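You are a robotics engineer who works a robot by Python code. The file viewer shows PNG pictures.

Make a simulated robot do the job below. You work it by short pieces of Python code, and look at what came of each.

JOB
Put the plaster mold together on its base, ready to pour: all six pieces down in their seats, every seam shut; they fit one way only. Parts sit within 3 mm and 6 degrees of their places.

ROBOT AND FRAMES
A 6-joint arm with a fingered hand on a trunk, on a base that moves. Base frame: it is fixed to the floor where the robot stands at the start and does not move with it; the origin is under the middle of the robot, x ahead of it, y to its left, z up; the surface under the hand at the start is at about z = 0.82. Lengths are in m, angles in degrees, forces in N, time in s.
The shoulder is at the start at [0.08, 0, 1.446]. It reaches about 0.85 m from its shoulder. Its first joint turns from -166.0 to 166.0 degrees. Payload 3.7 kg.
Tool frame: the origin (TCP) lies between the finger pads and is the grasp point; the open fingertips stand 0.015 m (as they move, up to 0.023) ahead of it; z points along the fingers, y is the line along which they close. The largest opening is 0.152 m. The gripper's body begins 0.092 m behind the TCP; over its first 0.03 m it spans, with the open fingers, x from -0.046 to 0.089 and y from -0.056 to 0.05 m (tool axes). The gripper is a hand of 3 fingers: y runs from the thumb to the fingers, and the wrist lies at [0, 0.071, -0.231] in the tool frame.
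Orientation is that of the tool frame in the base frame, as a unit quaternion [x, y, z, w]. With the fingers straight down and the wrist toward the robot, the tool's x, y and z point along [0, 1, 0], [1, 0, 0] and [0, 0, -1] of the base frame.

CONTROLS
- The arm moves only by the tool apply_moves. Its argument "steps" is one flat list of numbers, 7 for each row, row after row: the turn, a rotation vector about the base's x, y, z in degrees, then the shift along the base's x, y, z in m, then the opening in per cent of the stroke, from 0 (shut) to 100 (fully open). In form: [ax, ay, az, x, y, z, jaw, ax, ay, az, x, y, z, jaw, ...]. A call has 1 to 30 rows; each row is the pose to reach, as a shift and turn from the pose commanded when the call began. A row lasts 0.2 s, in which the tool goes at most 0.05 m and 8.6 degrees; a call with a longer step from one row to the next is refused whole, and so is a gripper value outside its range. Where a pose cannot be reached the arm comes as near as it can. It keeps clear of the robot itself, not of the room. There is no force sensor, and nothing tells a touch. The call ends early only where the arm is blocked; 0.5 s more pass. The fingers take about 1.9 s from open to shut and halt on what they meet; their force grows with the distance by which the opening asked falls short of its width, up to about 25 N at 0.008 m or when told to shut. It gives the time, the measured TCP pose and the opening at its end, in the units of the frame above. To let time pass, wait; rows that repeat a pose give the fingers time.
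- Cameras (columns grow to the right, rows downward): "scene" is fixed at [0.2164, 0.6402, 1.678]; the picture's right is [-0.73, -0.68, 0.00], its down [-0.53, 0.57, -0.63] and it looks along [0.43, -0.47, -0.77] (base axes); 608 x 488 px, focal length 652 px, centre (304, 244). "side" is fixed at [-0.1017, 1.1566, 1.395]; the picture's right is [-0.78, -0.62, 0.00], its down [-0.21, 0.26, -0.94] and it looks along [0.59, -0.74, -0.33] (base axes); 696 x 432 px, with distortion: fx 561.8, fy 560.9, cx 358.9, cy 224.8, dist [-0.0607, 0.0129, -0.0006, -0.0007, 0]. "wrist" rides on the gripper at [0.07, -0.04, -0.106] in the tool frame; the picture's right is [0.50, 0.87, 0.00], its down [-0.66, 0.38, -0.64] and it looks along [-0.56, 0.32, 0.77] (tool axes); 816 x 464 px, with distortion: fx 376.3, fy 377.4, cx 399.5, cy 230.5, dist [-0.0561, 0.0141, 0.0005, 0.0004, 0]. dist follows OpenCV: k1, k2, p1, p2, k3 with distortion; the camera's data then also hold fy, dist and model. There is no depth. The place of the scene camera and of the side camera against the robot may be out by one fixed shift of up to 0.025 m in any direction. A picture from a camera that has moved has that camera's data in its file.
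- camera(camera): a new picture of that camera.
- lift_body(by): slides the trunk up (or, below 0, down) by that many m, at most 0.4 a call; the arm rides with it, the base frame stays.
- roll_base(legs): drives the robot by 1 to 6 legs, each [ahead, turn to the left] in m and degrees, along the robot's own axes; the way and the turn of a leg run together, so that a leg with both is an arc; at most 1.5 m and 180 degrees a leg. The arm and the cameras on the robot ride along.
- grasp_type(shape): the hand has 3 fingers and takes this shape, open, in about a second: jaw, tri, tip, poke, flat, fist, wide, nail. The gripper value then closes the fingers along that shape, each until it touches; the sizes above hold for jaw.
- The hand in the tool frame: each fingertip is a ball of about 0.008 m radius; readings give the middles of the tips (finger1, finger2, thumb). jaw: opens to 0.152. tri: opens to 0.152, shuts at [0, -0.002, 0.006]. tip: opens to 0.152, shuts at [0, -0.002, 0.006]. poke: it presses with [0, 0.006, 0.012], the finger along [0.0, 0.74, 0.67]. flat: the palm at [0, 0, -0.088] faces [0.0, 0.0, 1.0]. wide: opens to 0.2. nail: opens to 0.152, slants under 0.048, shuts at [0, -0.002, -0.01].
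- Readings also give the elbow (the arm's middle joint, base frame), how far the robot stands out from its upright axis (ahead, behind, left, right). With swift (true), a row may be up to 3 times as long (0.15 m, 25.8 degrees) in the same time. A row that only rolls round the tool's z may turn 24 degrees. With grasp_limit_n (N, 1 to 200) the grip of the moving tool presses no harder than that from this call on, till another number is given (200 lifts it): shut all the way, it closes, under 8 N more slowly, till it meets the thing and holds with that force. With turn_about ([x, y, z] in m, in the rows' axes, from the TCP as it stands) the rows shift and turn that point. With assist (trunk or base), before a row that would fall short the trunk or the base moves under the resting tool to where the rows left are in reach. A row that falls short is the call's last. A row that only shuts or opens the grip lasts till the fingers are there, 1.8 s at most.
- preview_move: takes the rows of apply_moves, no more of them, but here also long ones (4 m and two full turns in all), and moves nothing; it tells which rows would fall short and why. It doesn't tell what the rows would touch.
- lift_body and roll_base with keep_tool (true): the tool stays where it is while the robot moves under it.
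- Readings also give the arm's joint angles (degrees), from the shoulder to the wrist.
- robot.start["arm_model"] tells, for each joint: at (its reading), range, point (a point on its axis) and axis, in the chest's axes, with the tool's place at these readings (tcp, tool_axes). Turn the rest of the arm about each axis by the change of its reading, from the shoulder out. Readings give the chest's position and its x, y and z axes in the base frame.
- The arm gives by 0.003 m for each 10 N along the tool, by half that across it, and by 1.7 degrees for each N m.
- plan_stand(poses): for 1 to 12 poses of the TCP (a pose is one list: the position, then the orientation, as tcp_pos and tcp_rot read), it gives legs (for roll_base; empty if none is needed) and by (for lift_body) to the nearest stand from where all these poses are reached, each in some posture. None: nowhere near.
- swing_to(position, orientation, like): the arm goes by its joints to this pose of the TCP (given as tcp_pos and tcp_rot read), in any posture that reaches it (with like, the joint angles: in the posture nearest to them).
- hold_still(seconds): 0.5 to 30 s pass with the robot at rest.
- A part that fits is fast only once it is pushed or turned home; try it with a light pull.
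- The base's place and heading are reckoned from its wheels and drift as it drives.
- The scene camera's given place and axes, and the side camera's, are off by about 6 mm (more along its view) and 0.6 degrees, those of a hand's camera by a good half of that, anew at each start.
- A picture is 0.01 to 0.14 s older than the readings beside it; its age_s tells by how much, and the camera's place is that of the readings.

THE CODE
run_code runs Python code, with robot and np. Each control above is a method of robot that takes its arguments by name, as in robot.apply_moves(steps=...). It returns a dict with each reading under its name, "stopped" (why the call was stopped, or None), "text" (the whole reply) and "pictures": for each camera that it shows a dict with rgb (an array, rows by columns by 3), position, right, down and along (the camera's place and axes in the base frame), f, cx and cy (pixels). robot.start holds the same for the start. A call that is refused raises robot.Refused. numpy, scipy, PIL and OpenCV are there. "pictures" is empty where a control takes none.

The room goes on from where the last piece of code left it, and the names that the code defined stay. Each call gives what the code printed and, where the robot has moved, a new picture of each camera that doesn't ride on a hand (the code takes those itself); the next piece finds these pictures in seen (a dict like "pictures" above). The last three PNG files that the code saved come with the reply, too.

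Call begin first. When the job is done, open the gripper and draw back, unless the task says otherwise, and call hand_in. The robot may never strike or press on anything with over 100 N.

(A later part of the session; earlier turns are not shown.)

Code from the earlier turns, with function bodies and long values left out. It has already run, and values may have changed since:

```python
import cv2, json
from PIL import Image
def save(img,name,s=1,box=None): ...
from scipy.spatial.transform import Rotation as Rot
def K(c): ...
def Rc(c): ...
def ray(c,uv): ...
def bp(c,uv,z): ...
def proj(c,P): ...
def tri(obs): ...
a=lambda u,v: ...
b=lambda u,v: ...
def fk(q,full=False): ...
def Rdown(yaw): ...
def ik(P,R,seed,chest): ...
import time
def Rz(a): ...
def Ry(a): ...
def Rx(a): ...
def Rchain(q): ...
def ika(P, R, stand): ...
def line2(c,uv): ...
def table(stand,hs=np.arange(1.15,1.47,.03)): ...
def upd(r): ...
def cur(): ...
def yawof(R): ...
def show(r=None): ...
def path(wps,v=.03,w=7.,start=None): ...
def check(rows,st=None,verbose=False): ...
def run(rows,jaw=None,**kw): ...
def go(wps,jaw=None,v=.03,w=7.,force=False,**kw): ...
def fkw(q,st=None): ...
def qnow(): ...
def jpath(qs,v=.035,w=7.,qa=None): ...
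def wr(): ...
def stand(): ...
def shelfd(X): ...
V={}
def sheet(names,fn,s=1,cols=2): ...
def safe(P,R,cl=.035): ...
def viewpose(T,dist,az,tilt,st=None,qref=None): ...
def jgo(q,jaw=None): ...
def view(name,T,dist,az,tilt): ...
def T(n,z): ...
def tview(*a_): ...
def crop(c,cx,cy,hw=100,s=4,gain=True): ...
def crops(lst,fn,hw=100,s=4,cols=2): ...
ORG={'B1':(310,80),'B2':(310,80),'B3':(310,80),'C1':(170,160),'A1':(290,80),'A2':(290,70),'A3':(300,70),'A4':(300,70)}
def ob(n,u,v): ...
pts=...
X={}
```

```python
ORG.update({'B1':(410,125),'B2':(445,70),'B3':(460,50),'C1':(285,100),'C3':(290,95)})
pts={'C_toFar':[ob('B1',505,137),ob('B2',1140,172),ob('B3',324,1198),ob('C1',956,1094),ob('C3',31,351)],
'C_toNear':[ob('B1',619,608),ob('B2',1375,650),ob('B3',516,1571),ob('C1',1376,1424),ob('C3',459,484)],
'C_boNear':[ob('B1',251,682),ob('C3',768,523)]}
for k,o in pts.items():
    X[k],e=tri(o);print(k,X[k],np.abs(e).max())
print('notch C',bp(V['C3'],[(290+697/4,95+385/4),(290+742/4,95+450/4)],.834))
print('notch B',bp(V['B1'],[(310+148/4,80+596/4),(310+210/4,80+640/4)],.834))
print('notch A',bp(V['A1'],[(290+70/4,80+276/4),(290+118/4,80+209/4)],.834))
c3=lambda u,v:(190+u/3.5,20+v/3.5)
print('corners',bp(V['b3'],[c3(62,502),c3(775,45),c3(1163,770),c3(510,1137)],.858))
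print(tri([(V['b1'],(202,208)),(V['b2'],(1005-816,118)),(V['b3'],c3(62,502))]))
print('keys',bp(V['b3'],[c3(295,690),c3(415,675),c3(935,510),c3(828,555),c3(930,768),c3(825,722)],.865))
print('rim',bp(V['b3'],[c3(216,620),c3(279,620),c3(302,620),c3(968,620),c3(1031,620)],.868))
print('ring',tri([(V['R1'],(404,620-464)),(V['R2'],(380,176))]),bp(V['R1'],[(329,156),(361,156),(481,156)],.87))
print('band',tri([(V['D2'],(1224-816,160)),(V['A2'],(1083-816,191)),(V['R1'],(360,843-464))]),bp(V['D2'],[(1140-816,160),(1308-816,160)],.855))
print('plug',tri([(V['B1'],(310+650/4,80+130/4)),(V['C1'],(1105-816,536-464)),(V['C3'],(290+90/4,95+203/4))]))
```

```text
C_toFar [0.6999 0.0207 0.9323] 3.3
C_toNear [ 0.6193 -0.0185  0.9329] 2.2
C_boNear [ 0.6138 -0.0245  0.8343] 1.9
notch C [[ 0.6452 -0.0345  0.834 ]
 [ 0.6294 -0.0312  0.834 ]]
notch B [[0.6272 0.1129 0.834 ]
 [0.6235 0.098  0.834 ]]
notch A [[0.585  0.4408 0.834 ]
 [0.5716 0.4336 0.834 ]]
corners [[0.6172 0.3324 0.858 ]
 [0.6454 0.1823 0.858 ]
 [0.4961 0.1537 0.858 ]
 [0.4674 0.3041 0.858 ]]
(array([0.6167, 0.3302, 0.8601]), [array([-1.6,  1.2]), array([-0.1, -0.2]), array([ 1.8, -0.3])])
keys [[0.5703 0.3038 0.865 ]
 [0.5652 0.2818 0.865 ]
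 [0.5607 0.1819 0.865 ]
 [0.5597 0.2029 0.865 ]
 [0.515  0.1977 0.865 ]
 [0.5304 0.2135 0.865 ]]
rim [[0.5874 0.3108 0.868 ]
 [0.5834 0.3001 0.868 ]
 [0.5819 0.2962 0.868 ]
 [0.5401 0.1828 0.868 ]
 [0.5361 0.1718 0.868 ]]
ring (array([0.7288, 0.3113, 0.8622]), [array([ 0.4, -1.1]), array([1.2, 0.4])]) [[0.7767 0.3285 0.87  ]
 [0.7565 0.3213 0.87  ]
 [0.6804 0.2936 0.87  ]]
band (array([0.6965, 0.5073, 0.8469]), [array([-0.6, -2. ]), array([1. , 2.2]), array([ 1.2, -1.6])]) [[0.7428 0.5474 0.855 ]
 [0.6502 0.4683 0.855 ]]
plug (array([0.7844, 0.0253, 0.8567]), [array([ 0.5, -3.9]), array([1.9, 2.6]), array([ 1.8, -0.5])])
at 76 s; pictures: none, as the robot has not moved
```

```python
src=r'''
from scipy.ndimage import map_coordinates, gaussian_filter
def arc(r,z,a0,a1,n):
    a=np.radians(np.linspace(a0,a1,n));return np.c_[r*np.cos(a),r*np.sin(a),np.full(n,z)]
def pol(r,a,z): return np.array([r*np.cos(np.radians(a)),r*np.sin(np.radians(a)),z])
def seg(A,B,n,m=.15): t=np.linspace(m,1-m,n)[:,None];return np.array(A)*(1-t)+np.array(B)*t
def circ(r,z,n): return arc(r,z,0,360-360/n,n)
def lathe(prof,a0=0,a1=360,n=36,cap=False):
    an=np.linspace(a0,a1,n+1);G=np.array([[pol(r,a,z) for r,z in prof] for a in an]);Tt=[];m=len(prof)
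    for i in range(n):
        for j in range(m):
            k=(j+1)%m;Tt+= [[G[i,j],G[i,k],G[i+1,k]],[G[i,j],G[i+1,k],G[i+1,j]]]
    if cap:
        for i in (0,n):
            for j in range(1,m-1): Tt.append([G[i,0],G[i,j],G[i,j+1]])
    return np.array(Tt)
def box(s,z0,z1): return lathe([(0,z0),(s*2**.5,z0),(s*2**.5,z1),(0,z1)],45,405,4)
def wall_curves(p,o):
    al=p['wal'];na=p[o+'_n'];nw=p['nw'];C={}
    C['top']=arc(p['Rt'],p['H'],-al+4,al-4,24)
    C['sh']=arc(p['Rsh'],p['Hs'],-al+4,al-4,16)
    C['b1']=arc(p['Rb'],0,-al+3,na-nw-3,8);C['b2']=arc(p['Rb'],0,na+nw+3,al-3,8)
    C['bi']=arc(p['Ri'],0,-al+8,al-8,8)
    C['nt']=arc(p['Rb'],p['nh'],na-nw+3,na+nw-3,3)
    for s in (-1,1):
        a=s*al
        C[f'te{s}']=seg(pol(p['Rti'],a,p['H']),pol(p['Rt'],a,p['H']),4,.25)
        C[f'vu{s}']=seg(pol(p['Rs'],a,p['Hs']),pol(p['Rt'],a,p['H']),8)
        C[f'vl{s}']=seg(pol(p['Rb'],a,0),pol(p['Rsh'],a,p['Hs']),8)
        C[f'be{s}']=seg(pol(p['Ri'],a,0),pol(p['Rb'],a,0),6)
        C[f'ns{s}']=seg(pol(p['Rb'],na+s*nw,0),pol(p['Rb'],na+s*nw,p['nh']),2,.35)
    return C
def wall_mesh(p,o):
    return lathe([(p['Rs'],p['Hs']),(p['Rt'],p['H']),(.036,p['H']),(.036,.06),(p['Ri'],.015),(p['Ri'],0),(p['Rb'],0),(p['Rsh'],p['Hs'])],-p['wal'],p['wal'],12,True)
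def base_curves(p,o):
    C={};s=p['bS'];cs=[(s,s),(-s,s),(-s,-s),(s,-s)]
    for i in range(4):
        A,B=np.array((*cs[i],-.001)),np.array((*cs[(i+1)%4],-.001))
        C[f'e{i}a']=seg(A,A*.75+B*.25,5);C[f'e{i}b']=seg(B,B*.75+A*.25,5)
    C['ro']=circ(p['rimRo'],p['rimH'],40);C['ri']=circ(p['rimRi'],p['rimH'],40)
    C['pin']=circ(p['pinR'],p['pinH'],10)
    for k in (1,2,3):
        for s in (-1,1):
            C[f'k{k}{s}']=seg(pol(p['kr'],p[f'k{k}']+s*p['kw'],p['kh']),pol(.06,p[f'k{k}']+s*p['kw'],p['kh']),5)
    return C
def base_mesh(p,o):
    return np.r_[box(p['bS']-.001,-.027,-.001),lathe([(p['rimRi']-.003,0),(p['rimRi'],p['rimH']),(p['rimRo'],p['rimH']),(p['rimRo'],0)]),lathe([(0,0),(p['pinR'],0),(p['pinR'],p['pinH']),(0,p['pinH'])],n=10)]
def ring_curves(p,o): return {'to':circ(p['rRo'],p['rH'],36),'ti':circ(p['rRi'],p['rH'],24),'bo':circ(p['rRb'],p['rHb'],36),'bi':circ(p['rRbi'],0,20)}
def ring_mesh(p,o): return lathe([(p['rRo'],p['rH']),(p['rRi'],p['rH']),(p['rRbi'],0),(.03,0),(.03,p['rHb']),(p['rRb'],p['rHb'])])
def band_curves(p,o): return {'to':circ(p['dRo'],p['dH'],40),'bo':circ(p['dRbo'],0,40),'bi':circ(p['dRbi'],0,40),'ti':circ(p['dRi'],p['dH'],40)}
def band_mesh(p,o): return lathe([(p['dRo'],p['dH']),(p['dRi'],p['dH']),(p['dRbi'],0),(p['dRbo'],0)])
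def plug_curves(p,o): return {'t':circ(p['pRt'],p['pH'],16),'s':circ(p['pR'],p['pHs'],16),'b':circ(p['pRb'],0,16)}
def plug_mesh(p,o): return lathe([(0,0),(p['pRb'],0),(p['pR'],p['pHs']),(p['pRt'],p['pH']),(0,p['pH'])],n=16)
KIND={'wA':(wall_curves,wall_mesh),'wB':(wall_curves,wall_mesh),'wC':(wall_curves,wall_mesh),'base':(base_curves,base_mesh),'ring':(ring_curves,ring_mesh),'band':(band_curves,band_mesh),'plug':(plug_curves,plug_mesh)}
def opose(p,o):
    R=Rot.from_rotvec(np.radians([p[o+'_rx'],p[o+'_ry'],0])).as_matrix()@Rz(p[o+'_a'])
    return np.array([p[o+'_x'],p[o+'_y'],p['zt']+p[o+'_z']]),R
def ocurves(p,o):
    t,R=opose(p,o);C=KIND[o][0](p,o);return np.vstack(list(C.values()))@R.T+t,C
def omesh(p,o): t,R=opose(p,o);return KIND[o][1](p,o)@R.T+t
def tangents(C,R):
    return np.vstack([np.gradient(c,axis=0) for c in C.values()])@R.T
def visible(o_,X,Tm,eps=.002):
    D=o_-X;L=np.linalg.norm(D,axis=1);D=D/L[:,None]
    e1=Tm[:,1]-Tm[:,0];e2=Tm[:,2]-Tm[:,0];s=o_-Tm[:,0]
    n=np.cross(e1,e2);det=D@n.T;det[np.abs(det)<1e-14]=1e-14
    u=(D@np.cross(s,e2).T)/det;v=(D@np.cross(e1,s).T)/det;t=(s*n).sum(1)[None]/det
    u=-u;v=-v
    hit=(u>=0)&(v>=0)&(u+v<=1)&(t>0)&(t<L[:,None]-eps)
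    return ~hit.any(1)
def camof(p,n,c=None):
    c=c or V[n];Rw=Rc(c);u,_,vt=np.linalg.svd(Rw);Rw=u@vt
    g=lambda k:np.array([p.get(f'{n}_{k}{i}',0.) for i in range(3)])
    if 'P' in c:
        pos=c['position']+Rw@np.array([p['hx'],p['hy'],p['hz']])
        Rw=Rw@Rot.from_rotvec(np.radians([p['ha'],p['hb'],p['hc']])).as_matrix()
    else: pos=np.array(c['position'])
    Rw=Rot.from_rotvec(np.radians(g('r'))).as_matrix()@Rw
    o=dict(c);o.update(position=pos+g('t'),right=Rw[:,0],down=Rw[:,1],along=Rw[:,2]);return o
def lum(c):
    if 'L' not in c:
        a=c['rgb'].astype(float);c['L']=[gaussian_filter(a[...,i],.6) for i in range(3)]
    return c['L']
def match(p,n,objs,rng,occ=None,skip=(),minq=3.):
    c=camof(p,n);lum(V[n]);Ls=V[n]['L'];Tm=np.vstack([omesh(p,o) for o in (occ or objs)]);out={}
    h,w_=Ls[0].shape;mask=V[n].get('mask')
    for o in objs:
        Xw,C=ocurves(p,o);Tg=tangents(C,opose(p,o)[1]);names=np.concatenate([[k]*len(v) for k,v in C.items()])
        front=((Xw-c['position'])@c['along'])>.35*np.linalg.norm(Xw-c['position'],axis=1)
        uv=proj(c,Xw);Tn=Tg/np.linalg.norm(Tg,axis=1,keepdims=True);d=proj(c,Xw+Tn*1e-4)-uv;dl=np.linalg.norm(d,axis=1);d/=dl[:,None];nr=np.c_[-d[:,1],d[:,0]]
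        ok=front&(uv[:,0]>8)&(uv[:,0]<w_-8)&(uv[:,1]>8)&(uv[:,1]<h-8)&(dl*np.linalg.norm(Xw-c['position'],axis=1)/c['f']>.35e-4)
        ok&=~np.isin(names,skip)
        idx=np.where(ok)[0]
        if mask is not None: idx=idx[~mask[uv[idx,1].astype(int),uv[idx,0].astype(int)]]
        if len(idx)==0: continue
        idx=idx[visible(c['position'],Xw[idx],Tm)]
        if len(idx)==0: continue
        s=np.arange(-rng-1,rng+1.01,.25);G=0
        gs=[]
        for Lc in Ls:
            I=0
            for tt in (-1,0,1):
                Q=uv[idx][:,None]+s[None,:,None]*nr[idx][:,None]+tt*d[idx][:,None]
                I=I+map_coordinates(Lc,[Q[...,1],Q[...,0]],order=1,mode='nearest')/3
            gs.append(I[:,8:]-I[:,:-8])
        gs=np.array(gs)/2;G=np.sqrt((gs**2).mean(0));sc=s[4:-4]
        Gw=G*np.exp(-.5*(sc/(rng*.9))**2)
        lm=np.zeros_like(G,bool);lm[:,1:-1]=(G[:,1:-1]>=G[:,2:])&(G[:,1:-1]>=G[:,:-2])
        j=np.argmax(Gw*lm,1);ar=np.arange(len(idx));good=lm[ar,j]&(G[ar,j]>minq)
        j=np.clip(j,1,len(sc)-2);a,b,cc=G[ar,j-1],G[ar,j],G[ar,j+1];off=sc[j]+.25*np.clip(.5*(a-cc)/np.minimum(a-2*b+cc,-1e-9),-1,1)
        sg=np.sign(gs.sum(0)[ar,j])*np.minimum(b/25,1)
        out[o]=(idx[good],(uv[idx]+off[:,None]*nr[idx])[good],nr[idx][good],np.minimum(b/12,1)[good],sg[good])
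    return out
def fit(p,views,objs,free,prior,rngs=(6,4,2.5,2),occ=None,skip=(),pv=(.0007,.15),verbose=True,minq=3.):
    p=dict(p);free=list(free);prior=dict(prior)
    if pv:
        for n in views:
            for i in range(3):
                for k,sg in (('t',pv[0]),('r',pv[1])):
                    nm=f'{n}_{k}{i}';p.setdefault(nm,0.)
                    if nm not in free: free.append(nm)
                    prior.setdefault(nm,(0,sg))
    pk=[k for k in free if k in prior]
    for rng in rngs:
        M={n:match(p,n,objs,rng,occ,skip,minq) for n in views}
        def res(pp,vs=views,XW=None):
            XW=XW or {o:ocurves(pp,o)[0] for o in objs};out={}
            for n in vs:
                c=camof(pp,n);rr=[np.zeros(0)]
                for o,(idx,uv,nr,wt,sg) in M[n].items():
                    if len(idx): rr.append((((proj(c,XW[o][idx]).reshape(-1,2)-uv)*nr).sum(1)-pp['eb']*sg)*wt)
                out[n]=np.concatenate(rr)
            return out,XW
        for it in range(3):
            r0,XW=res(p);r=np.concatenate([r0[n] for n in views]);J=np.zeros((len(r),len(free)));of=dict(zip(views,np.cumsum([0]+[len(r0[n]) for n in views])))
            for j,k in enumerate(free):
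                pp=dict(p);pp[k]+=1e-5;n=k.rsplit('_',1)[0]
                if n in views: J[of[n]:of[n]+len(r0[n]),j]=(res(pp,[n],XW)[0][n]-r0[n])/1e-5
                else: r1=res(pp)[0];J[:,j]=(np.concatenate([r1[n] for n in views])-r)/1e-5
            sc=max(.35,rng/5);W=1/(1+(r/sc)**2)/.6**2
            A=J.T@(J*W[:,None]);g=J.T@(W*r)
            for j,k in enumerate(free):
                mu,sg=prior.get(k,(p[k],.02 if abs(p[k])<1.2 and not k.endswith(('_a','_n','_rx','_ry')) else 10));A[j,j]+=1/sg**2;g[j]+=(p[k]-mu)/sg**2
            dx=-np.linalg.solve(A,g)
            for j,k in enumerate(free): p[k]+=dx[j]
        if verbose: print('rng',rng,'n',len(r),'med',np.median(np.abs(r)).round(3),'inl',(np.abs(r)<1).mean().round(2))
    p['_sd']=dict(zip(free,np.sqrt(np.diag(np.linalg.inv(A)))))
    return p
def overlay(p,n,objs,ctr=None,hw=100,s=4,occ=None,vis=True):
    c=camof(p,n)
    if ctr is None: ctr=ocurves(p,objs[0])[0].mean(0)
    cx,cy=np.round(proj(c,ctr)) if len(ctr)==3 else ctr
    o_=crop(V[n],cx,cy,hw,s);Tm=np.vstack([omesh(p,o) for o in (occ or objs)])
    for o in objs:
        Xw=ocurves(p,o)[0];Xw=Xw[((Xw-c['position'])@c['along'])>.03]
        if len(Xw)==0: continue
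        vv=visible(c['position'],Xw,Tm)
        for (u,v),k in zip(proj(c,Xw).reshape(-1,2),vv):
            if (k or not vis) and abs(u)<2000 and abs(v)<2000: cv2.circle(o_,(int(round((u-cx+hw)*s)),int(round((v-cy+hw)*s))),2,(255,0,0) if k else (0,255,255),-1)
    cv2.putText(o_,f'{n} o=({cx-hw:.0f},{cy-hw:.0f}) s={s}',(5,20),0,.7,(255,255,0),2);return o_
def grid(ims,fn,cols=2):
    ims=list(ims)
    while len(ims)%cols: ims.append(ims[0]*0)
    Image.fromarray(np.vstack([np.hstack(ims[i:i+cols]) for i in range(0,len(ims),cols)])).save(fn)
'''
open('fitlib.py','w').write(src);exec(src)
p=dict(zt=.834,eb=0.,hx=0.,hy=0.,hz=0.,ha=0.,hb=0.,hc=0.,wal=60.,Rb=.059,Rsh=.059,Rs=.053,Rt=.052,Hs=.052,H=.098,Ri=.0245,Rti=.041,nw=7.5,nh=.008,
 bS=.0765,rimRo=.074,rimRi=.0625,rimH=.008,pinR=.007,pinH=.009,kr=.04,kw=4.,kh=.006,
 rRo=.052,rRi=.03,rRb=.052,rHb=.005,rRbi=.021,rH=.03,dRo=.061,dRi=.056,dRbo=.061,dRbi=.056,dH=.02,pRt=.017,pR=.022,pRb=.022,pH=.023,pHs=.019)
def setp(o,x,y,z=0.,a=0.): p.update({o+'_x':x,o+'_y':y,o+'_z':z,o+'_a':a,o+'_rx':0.,o+'_ry':0.})
def wallinit(o,Xm,Xp,Xn):
    d=(Xp-Xm)[:2];u=np.array([d[1],-d[0]])/np.linalg.norm(d);c=(Xp+Xm)[:2]/2-u*.026;a=np.degrees(np.arctan2(u[1],u[0]));setp(o,c[0],c[1],0.,a)
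    p[o+'_n']=(np.degrees(np.arctan2(Xn[1]-c[1],Xn[0]-c[0]))-a+180)%360-180;print(o,c,a,p[o+'_n'])
wallinit('wB',X['B_toL'],X['B_toR'],(.6253,.1055));wallinit('wA',X['A_toR'],X['A_toL'],(.578,.437));wallinit('wC',X['C_toNear'],X['C_toFar'],(.637,-.033))
setp('base',.5563,.243,.026,10.7);setp('ring',.7288,.3113);setp('band',.6965,.5073);setp('plug',.7844,.0253)
for k,(x,y) in enumerate([(.5703,.3038),(.5607,.1819),(.515,.1977)]): p[f'k{k+1}']=np.degrees(np.arctan2(y-.243,x-.5563))-10.7;print(p[f'k{k+1}']+10.7)
stack=np.array([V[n]['rgb'] for n in V]).astype(float)
MASK=np.zeros((464,816),np.uint8)
for poly in [[(76,80),(105,54),(165,54),(188,95),(160,145),(150,235),(168,290),(208,450),(190,464),(16,464),(16,235),(22,185),(55,165),(76,115)],[(600,80),(630,54),(680,54),(710,90),(715,125),(732,168),(760,190),(760,240),(752,464),(570,464),(578,410),(625,240),(628,185),(622,140),(602,110)],[(370,340),(385,320),(408,320),(421,340),(426,464),(363,464)]]:
    cv2.fillPoly(MASK,[np.array(poly)],1)
MASK=cv2.dilate(MASK,np.ones((9,9)))>0
for n in V: V[n]['mask']=MASK
ALL=list(KIND)
grid([overlay(p,n,o,occ=ALL) for n,o in [('B1',['wB','wC','plug']),('A1',['wA']),('R2',['ring']),('b2',['base'])]],'a.png')
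```

```text
wB [0.6853 0.0911] 157.56025450251536 8.919071487915886
wA [0.5504 0.4939] -101.36066739710581 37.21660177406068
wC [0.6482 0.0245] -64.05306749528246 -36.992680330404596
77.03291601687873
-85.88106397540177
-132.3554233008834
at 76 s; pictures: a.png
```

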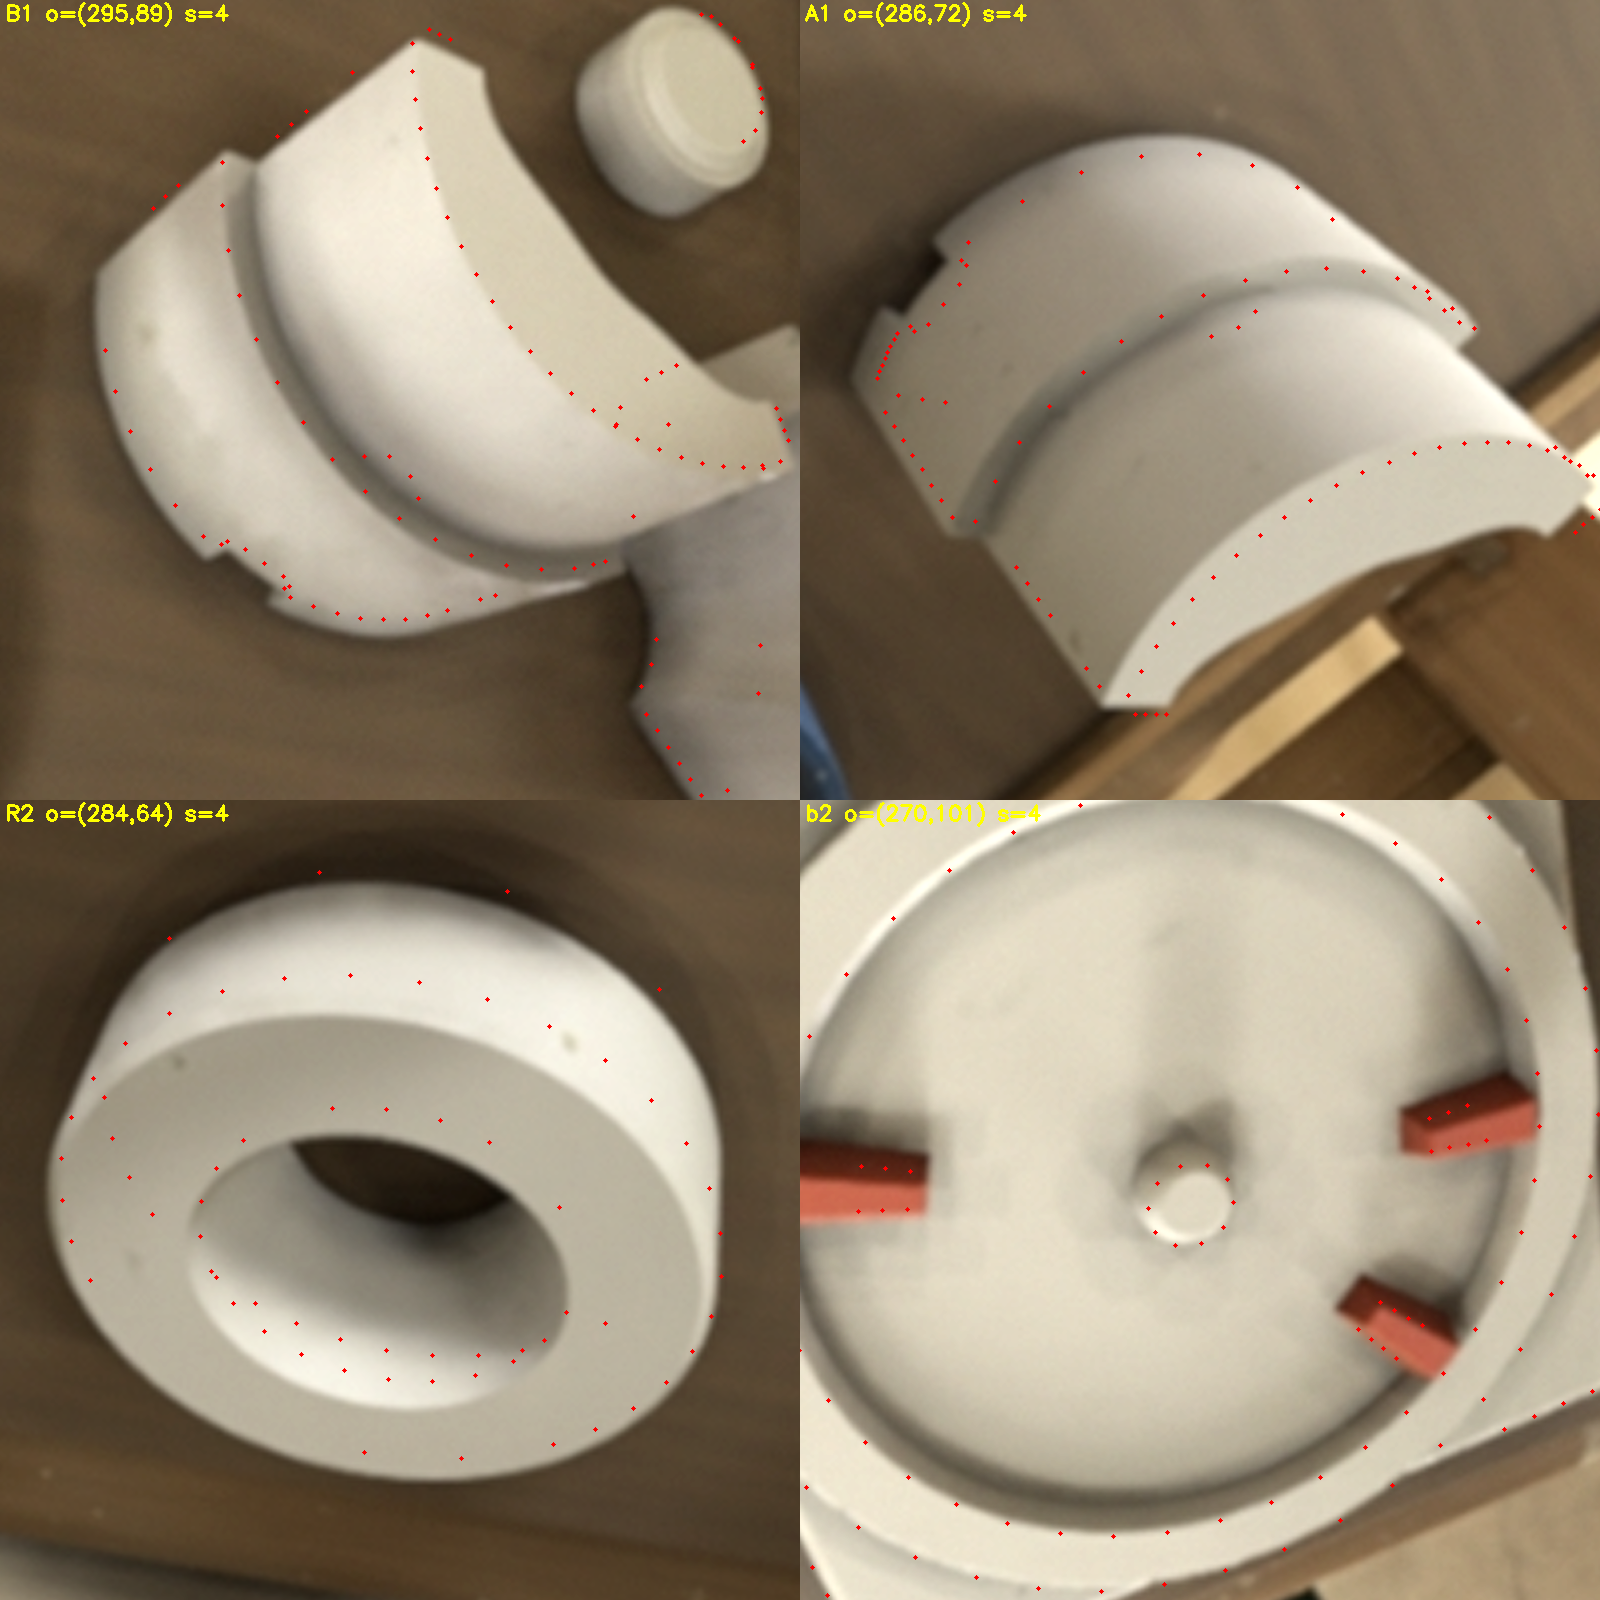

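```python
src=src.replace("    u=-u;v=-v\n","");exec(src)
p['rH']=.04;p['rHb']=.01;p['rRi']=.028;p['zt']=.832;p['H']=.1;p['Hs']=.054;p['base_z']=.028
HE=['hx','hy','hz','ha','hb','hc'];prHE={k:(0,.004) for k in HE[:3]};prHE.update({k:(0,.5) for k in HE[3:]})
W3=['wA','wB','wC']
free=HE+['zt','Rb','Rsh','Rs','Rt','Hs','H','Ri','bS','rimRo','rimRi','rimH','base_x','base_y','base_z','base_a']+[o+k for o in W3 for k in ('_x','_y','_a')]
t=time.time()
p1=fit(p,list(V),W3+['base'],free,prHE,rngs=(8,6,4,3),occ=ALL,skip=['pin','nt','ns1','ns-1']+[f'k{k}{s}' for k in (1,2,3) for s in (1,-1)])
print(time.time()-t);print({k:round(p1[k],4) for k in free})
grid([overlay(p1,n,o,occ=ALL) for n,o in [('B1',['wB','wC','plug']),('A1',['wA']),('R2',['ring']),('b2',['base'])]],'a.png')
```

```text
rng 8 n 2217 med 0.26 inl 0.83
rng 6 n 2211 med 0.211 inl 0.87
rng 4 n 2196 med 0.183 inl 0.9
rng 3 n 2176 med 0.162 inl 0.92
11.004986047744751
{'hx': np.float64(0.0021), 'hy': np.float64(-0.0003), 'hz': np.float64(-0.0006), 'ha': np.float64(0.3002), 'hb': np.float64(0.0611), 'hc': np.float64(-0.1482), 'zt': np.float64(0.8327), 'Rb': np.float64(0.06), 'Rsh': np.float64(0.06), 'Rs': np.float64(0.054), 'Rt': np.float64(0.052), 'Hs': np.float64(0.0553), 'H': np.float64(0.0998), 'Ri': np.float64(0.0243), 'bS': np.float64(0.0765), 'rimRo': np.float64(0.0749), 'rimRi': np.float64(0.063), 'rimH': np.float64(0.0056), 'base_x': np.float64(0.5572), 'base_y': np.float64(0.2398), 'base_z': np.float64(0.0281), 'base_a': np.float64(10.8321), 'wA_x': np.float64(0.548), 'wA_y': np.float64(0.4914), 'wA_a': np.float64(-100.7735), 'wB_x': np.float64(0.6866), 'wB_y': np.float64(0.0891), 'wB_a': np.float64(157.8419), 'wC_x': np.float64(0.6495), 'wC_y': np.float64(0.0226), 'wC_a': np.float64(-63.9638)}
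at 76 s; pictures: a.png
```

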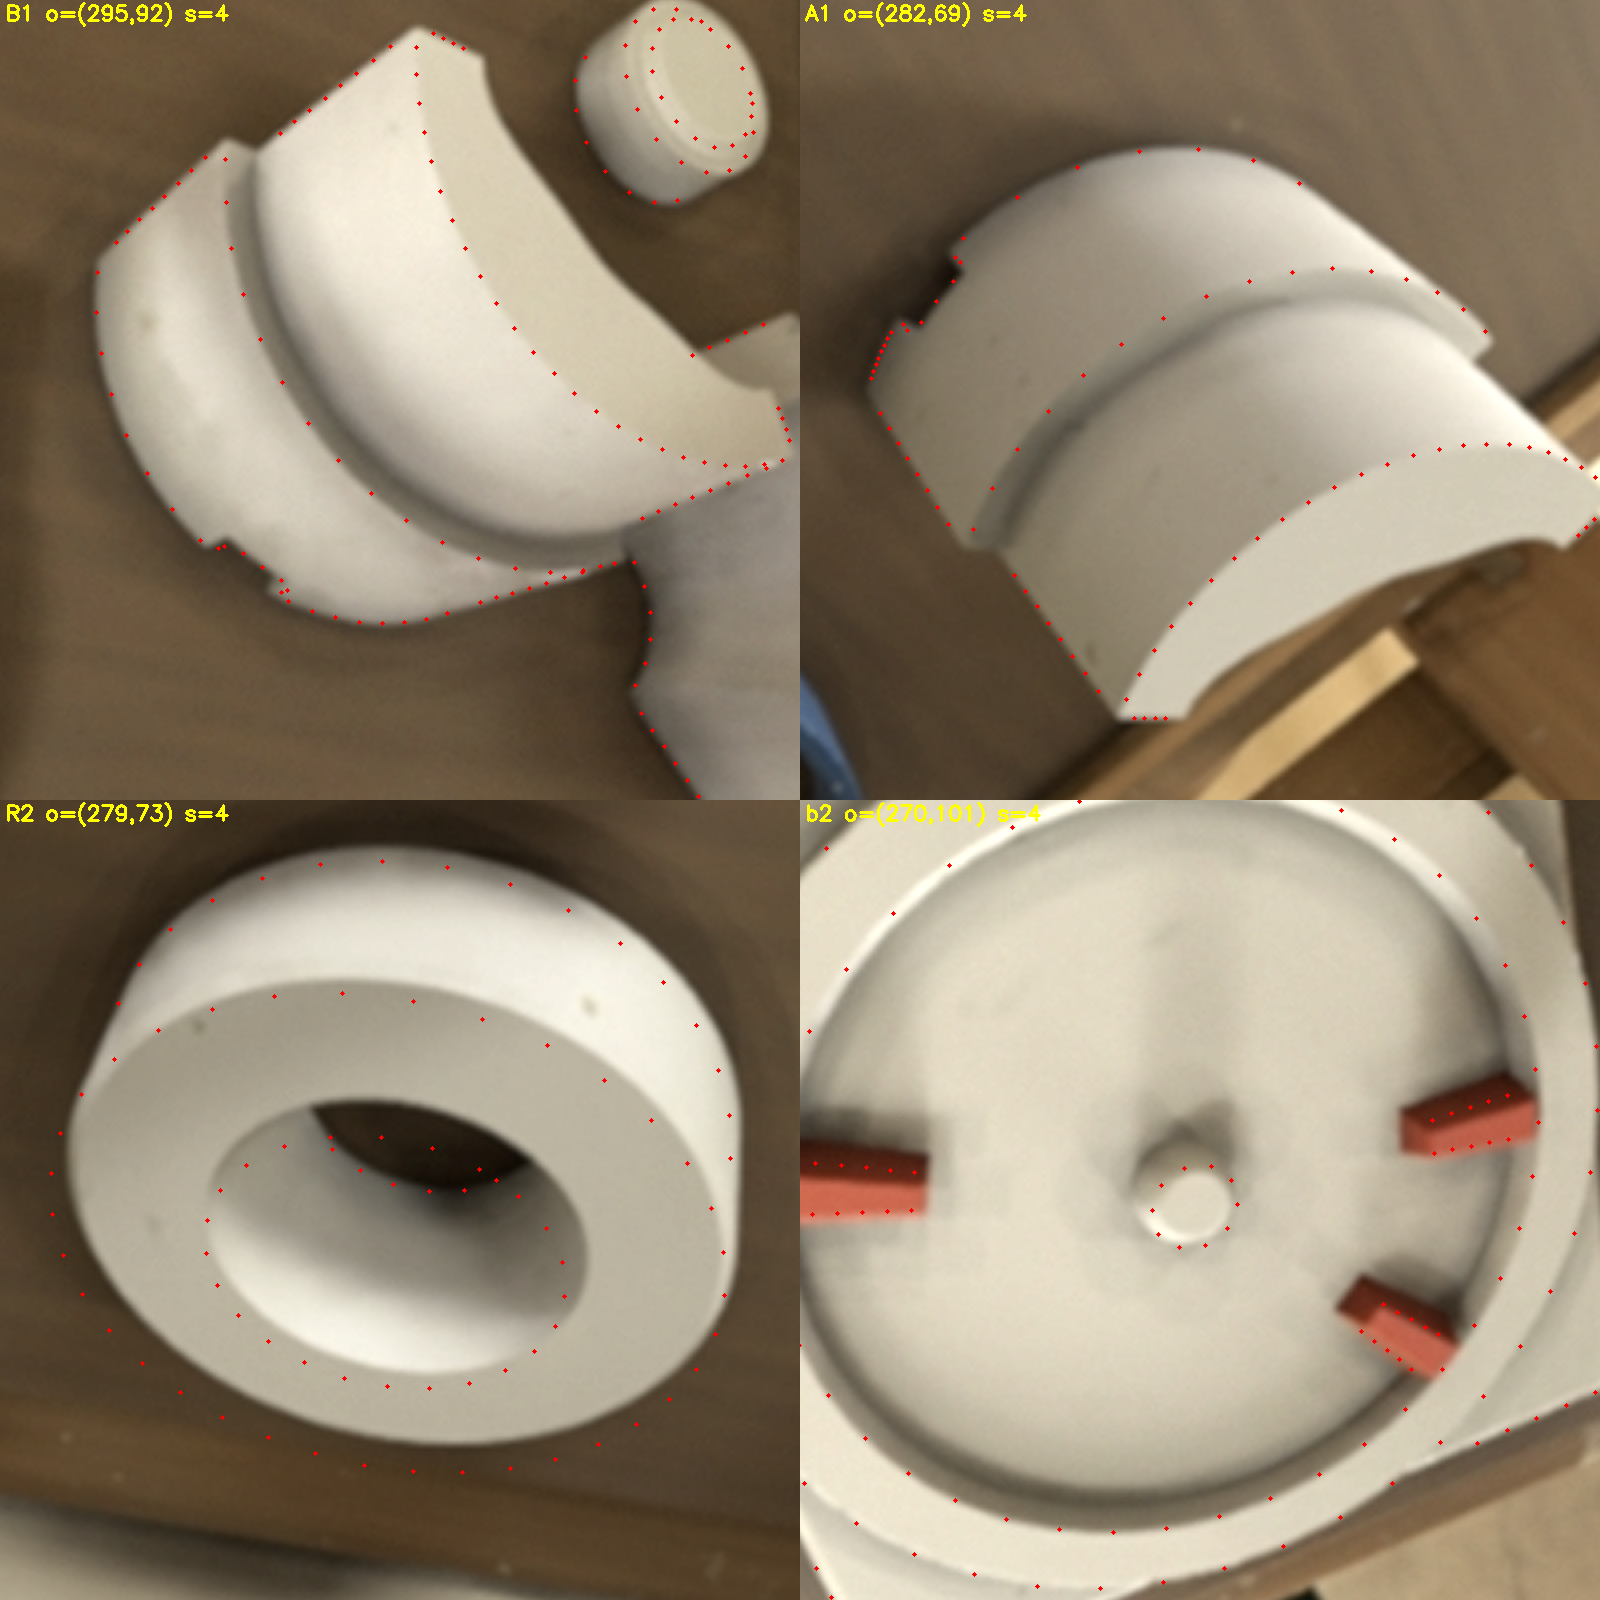

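```python
fr2=['ring_x','ring_y','rRo','rRi','rHb','rRbi','rH','band_x','band_y','dRo','dRi','dRbo','dRbi','dH','plug_x','plug_y','pRt','pR','pRb','pH','pHs']
p1['ring_x']-=.001;p1['ring_y']-=.002;p1['band_y']-=.002
p2=fit(p1,list(V),['ring','band','plug'],['ring_x','ring_y','band_x','band_y','plug_x','plug_y','rH','rHb','rRo','dH'],{},rngs=(8,6,4),occ=ALL,pv=None)
fr3=free+fr2+['wal','eb','nw','nh','Rti','wA_n','wB_n','wC_n','k1','k2','k3','kw','kh','pinR','pinH','rRb']
pr=dict(prHE);pr.update({'eb':(0,1),'nw':(7.5,3),'kw':(4,2),'wal':(60,2)})
p2=fit(p2,list(V),ALL,fr3,pr,rngs=(4,3,2.5,2),occ=ALL)
for k in fr3: print(k,round(p2[k],4),'+-',round(p2['_sd'][k],4),end=' | ')
print()
for n in V: print(n,np.array([p2[f'{n}_t{i}']*1000 for i in range(3)]).round(1),np.array([p2[f'{n}_r{i}'] for i in range(3)]).round(2))
grid([overlay(p2,n,o,occ=ALL) for n,o in [('D2',['band']),('A1',['band']),('R2',['ring']),('R1',['ring'])]],'a.png')
grid([overlay(p2,n,o,occ=ALL,hw=40,s=10) for n,o in [('B1',['plug']),('C1',['plug']),('C3',['plug']),('B2',['plug'])]],'b.png')
```

```text
rng 8 n 1117 med 0.668 inl 0.6
rng 6 n 1150 med 0.594 inl 0.63
rng 4 n 1113 med 0.477 inl 0.7
rng 4 n 3689 med 0.187 inl 0.89
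rng 3 n 3652 med 0.158 inl 0.93
rng 2.5 n 3591 med 0.138 inl 0.95
rng 2 n 3531 med 0.127 inl 0.97
hx 0.0023 +- 0.0003 | hy -0.0004 +- 0.0004 | hz -0.0002 +- 0.0005 | ha 0.3173 +- 0.0431 | hb 0.0415 +- 0.0485 | hc -0.1219 +- 0.0602 | zt 0.8325 +- 0.0006 | Rb 0.0599 +- 0.0001 | Rsh 0.0599 +- 0.0001 | Rs 0.054 +- 0.0001 | Rt 0.0518 +- 0.0001 | Hs 0.0546 +- 0.0002 | H 0.0995 +- 0.0002 | Ri 0.0247 +- 0.0002 | bS 0.0765 +- 0.0001 | rimRo 0.0746 +- 0.0001 | rimRi 0.0635 +- 0.0001 | rimH 0.0064 +- 0.0001 | base_x 0.5573 +- 0.0003 | base_y 0.2397 +- 0.0003 | base_z 0.027 +- 0.0002 | base_a 10.8056 +- 0.0657 | wA_x 0.5481 +- 0.0004 | wA_y 0.4916 +- 0.0004 | wA_a -100.7543 +- 0.1099 | wB_x 0.6868 +- 0.0004 | wB_y 0.0889 +- 0.0004 | wB_a 157.9043 +- 0.1057 | wC_x 0.6494 +- 0.0004 | wC_y 0.0226 +- 0.0004 | wC_a -63.9551 +- 0.1007 | ring_x 0.7269 +- 0.0003 | ring_y 0.3121 +- 0.0003 | rRo 0.0499 +- 0.0001 | rRi 0.03 +- 0.0001 | rHb 0.0086 +- 0.0002 | rRbi 0.022 +- 0.0001 | rH 0.0354 +- 0.0002 | band_x 0.6958 +- 0.0004 | band_y 0.5064 +- 0.0004 | dRo 0.0602 +- 0.0001 | dRi 0.0562 +- 0.0001 | dRbo 0.0606 +- 0.0001 | dRbi 0.0552 +- 0.0001 | dH 0.0231 +- 0.0002 | plug_x 0.7867 +- 0.0004 | plug_y 0.0232 +- 0.0004 | pRt 0.0167 +- 0.0002 | pR 0.0234 +- 0.0001 | pRb 0.023 +- 0.0001 | pH 0.024 +- 0.0004 | pHs 0.019 +- 0.0003 | wal 59.4932 +- 0.1325 | eb 0.5132 +- 0.0431 | nw 7.6107 +- 0.1632 | nh 0.0091 +- 0.0003 | Rti 0.0404 +- 0.02 | wA_n 37.4543 +- 0.1951 | wB_n 7.5765 +- 0.3243 | wC_n -37.3774 +- 0.4991 | k1 67.6772 +- 0.1275 | k2 -97.662 +- 0.1122 | k3 -142.7095 +- 0.1309 | kw 3.2151 +- 0.054 | kh 0.0086 +- 0.0002 | pinR 0.0057 +- 0.0001 | pinH 0.0098 +- 0.0002 | rRb 0.0518 +- 0.0001 | 
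b1 [1.1 0.1 0.5] [ 0.06 -0.02  0.02]
b2 [-0.1 -0.2  0.1] [-0.    0.02 -0.02]
b3 [-1.1 -0.6 -0.1] [-0.03  0.04 -0.02]
b4 [ 0.6 -0.6  0.4] [-0.02 -0.   -0.07]
B1 [ 0.5  0.4 -0.5] [0.03 0.05 0.01]
B2 [-1.  -0.5 -0.4] [0.05 0.06 0.06]
B3 [0.1 0.3 0.1] [-0.02  0.01 -0.01]
C1 [-0.3  0.6 -0.3] [ 0.06  0.   -0.02]
C3 [ 0.4 -0.3  0.5] [-0.01 -0.   -0.02]
R2 [-0.4  0.2 -0.3] [-0.09 -0.01 -0.06]
A1 [-0.8  0.4  0.3] [ 0.14  0.06 -0.03]
A2 [ 0.5 -0.1  0.2] [-0.08  0.03 -0.02]
A3 [-0.4 -0.4  0.2] [-0.14  0.05 -0.01]
A4 [0.  0.6 0.1] [0.1  0.06 0.04]
D2 [ 0.4 -0.4 -0.7] [-0.12 -0.09 -0.01]
R1 [ 0.5  0.6 -0.2] [-0.03 -0.01 -0.01]
at 76 s; pictures: a.png, b.png
```

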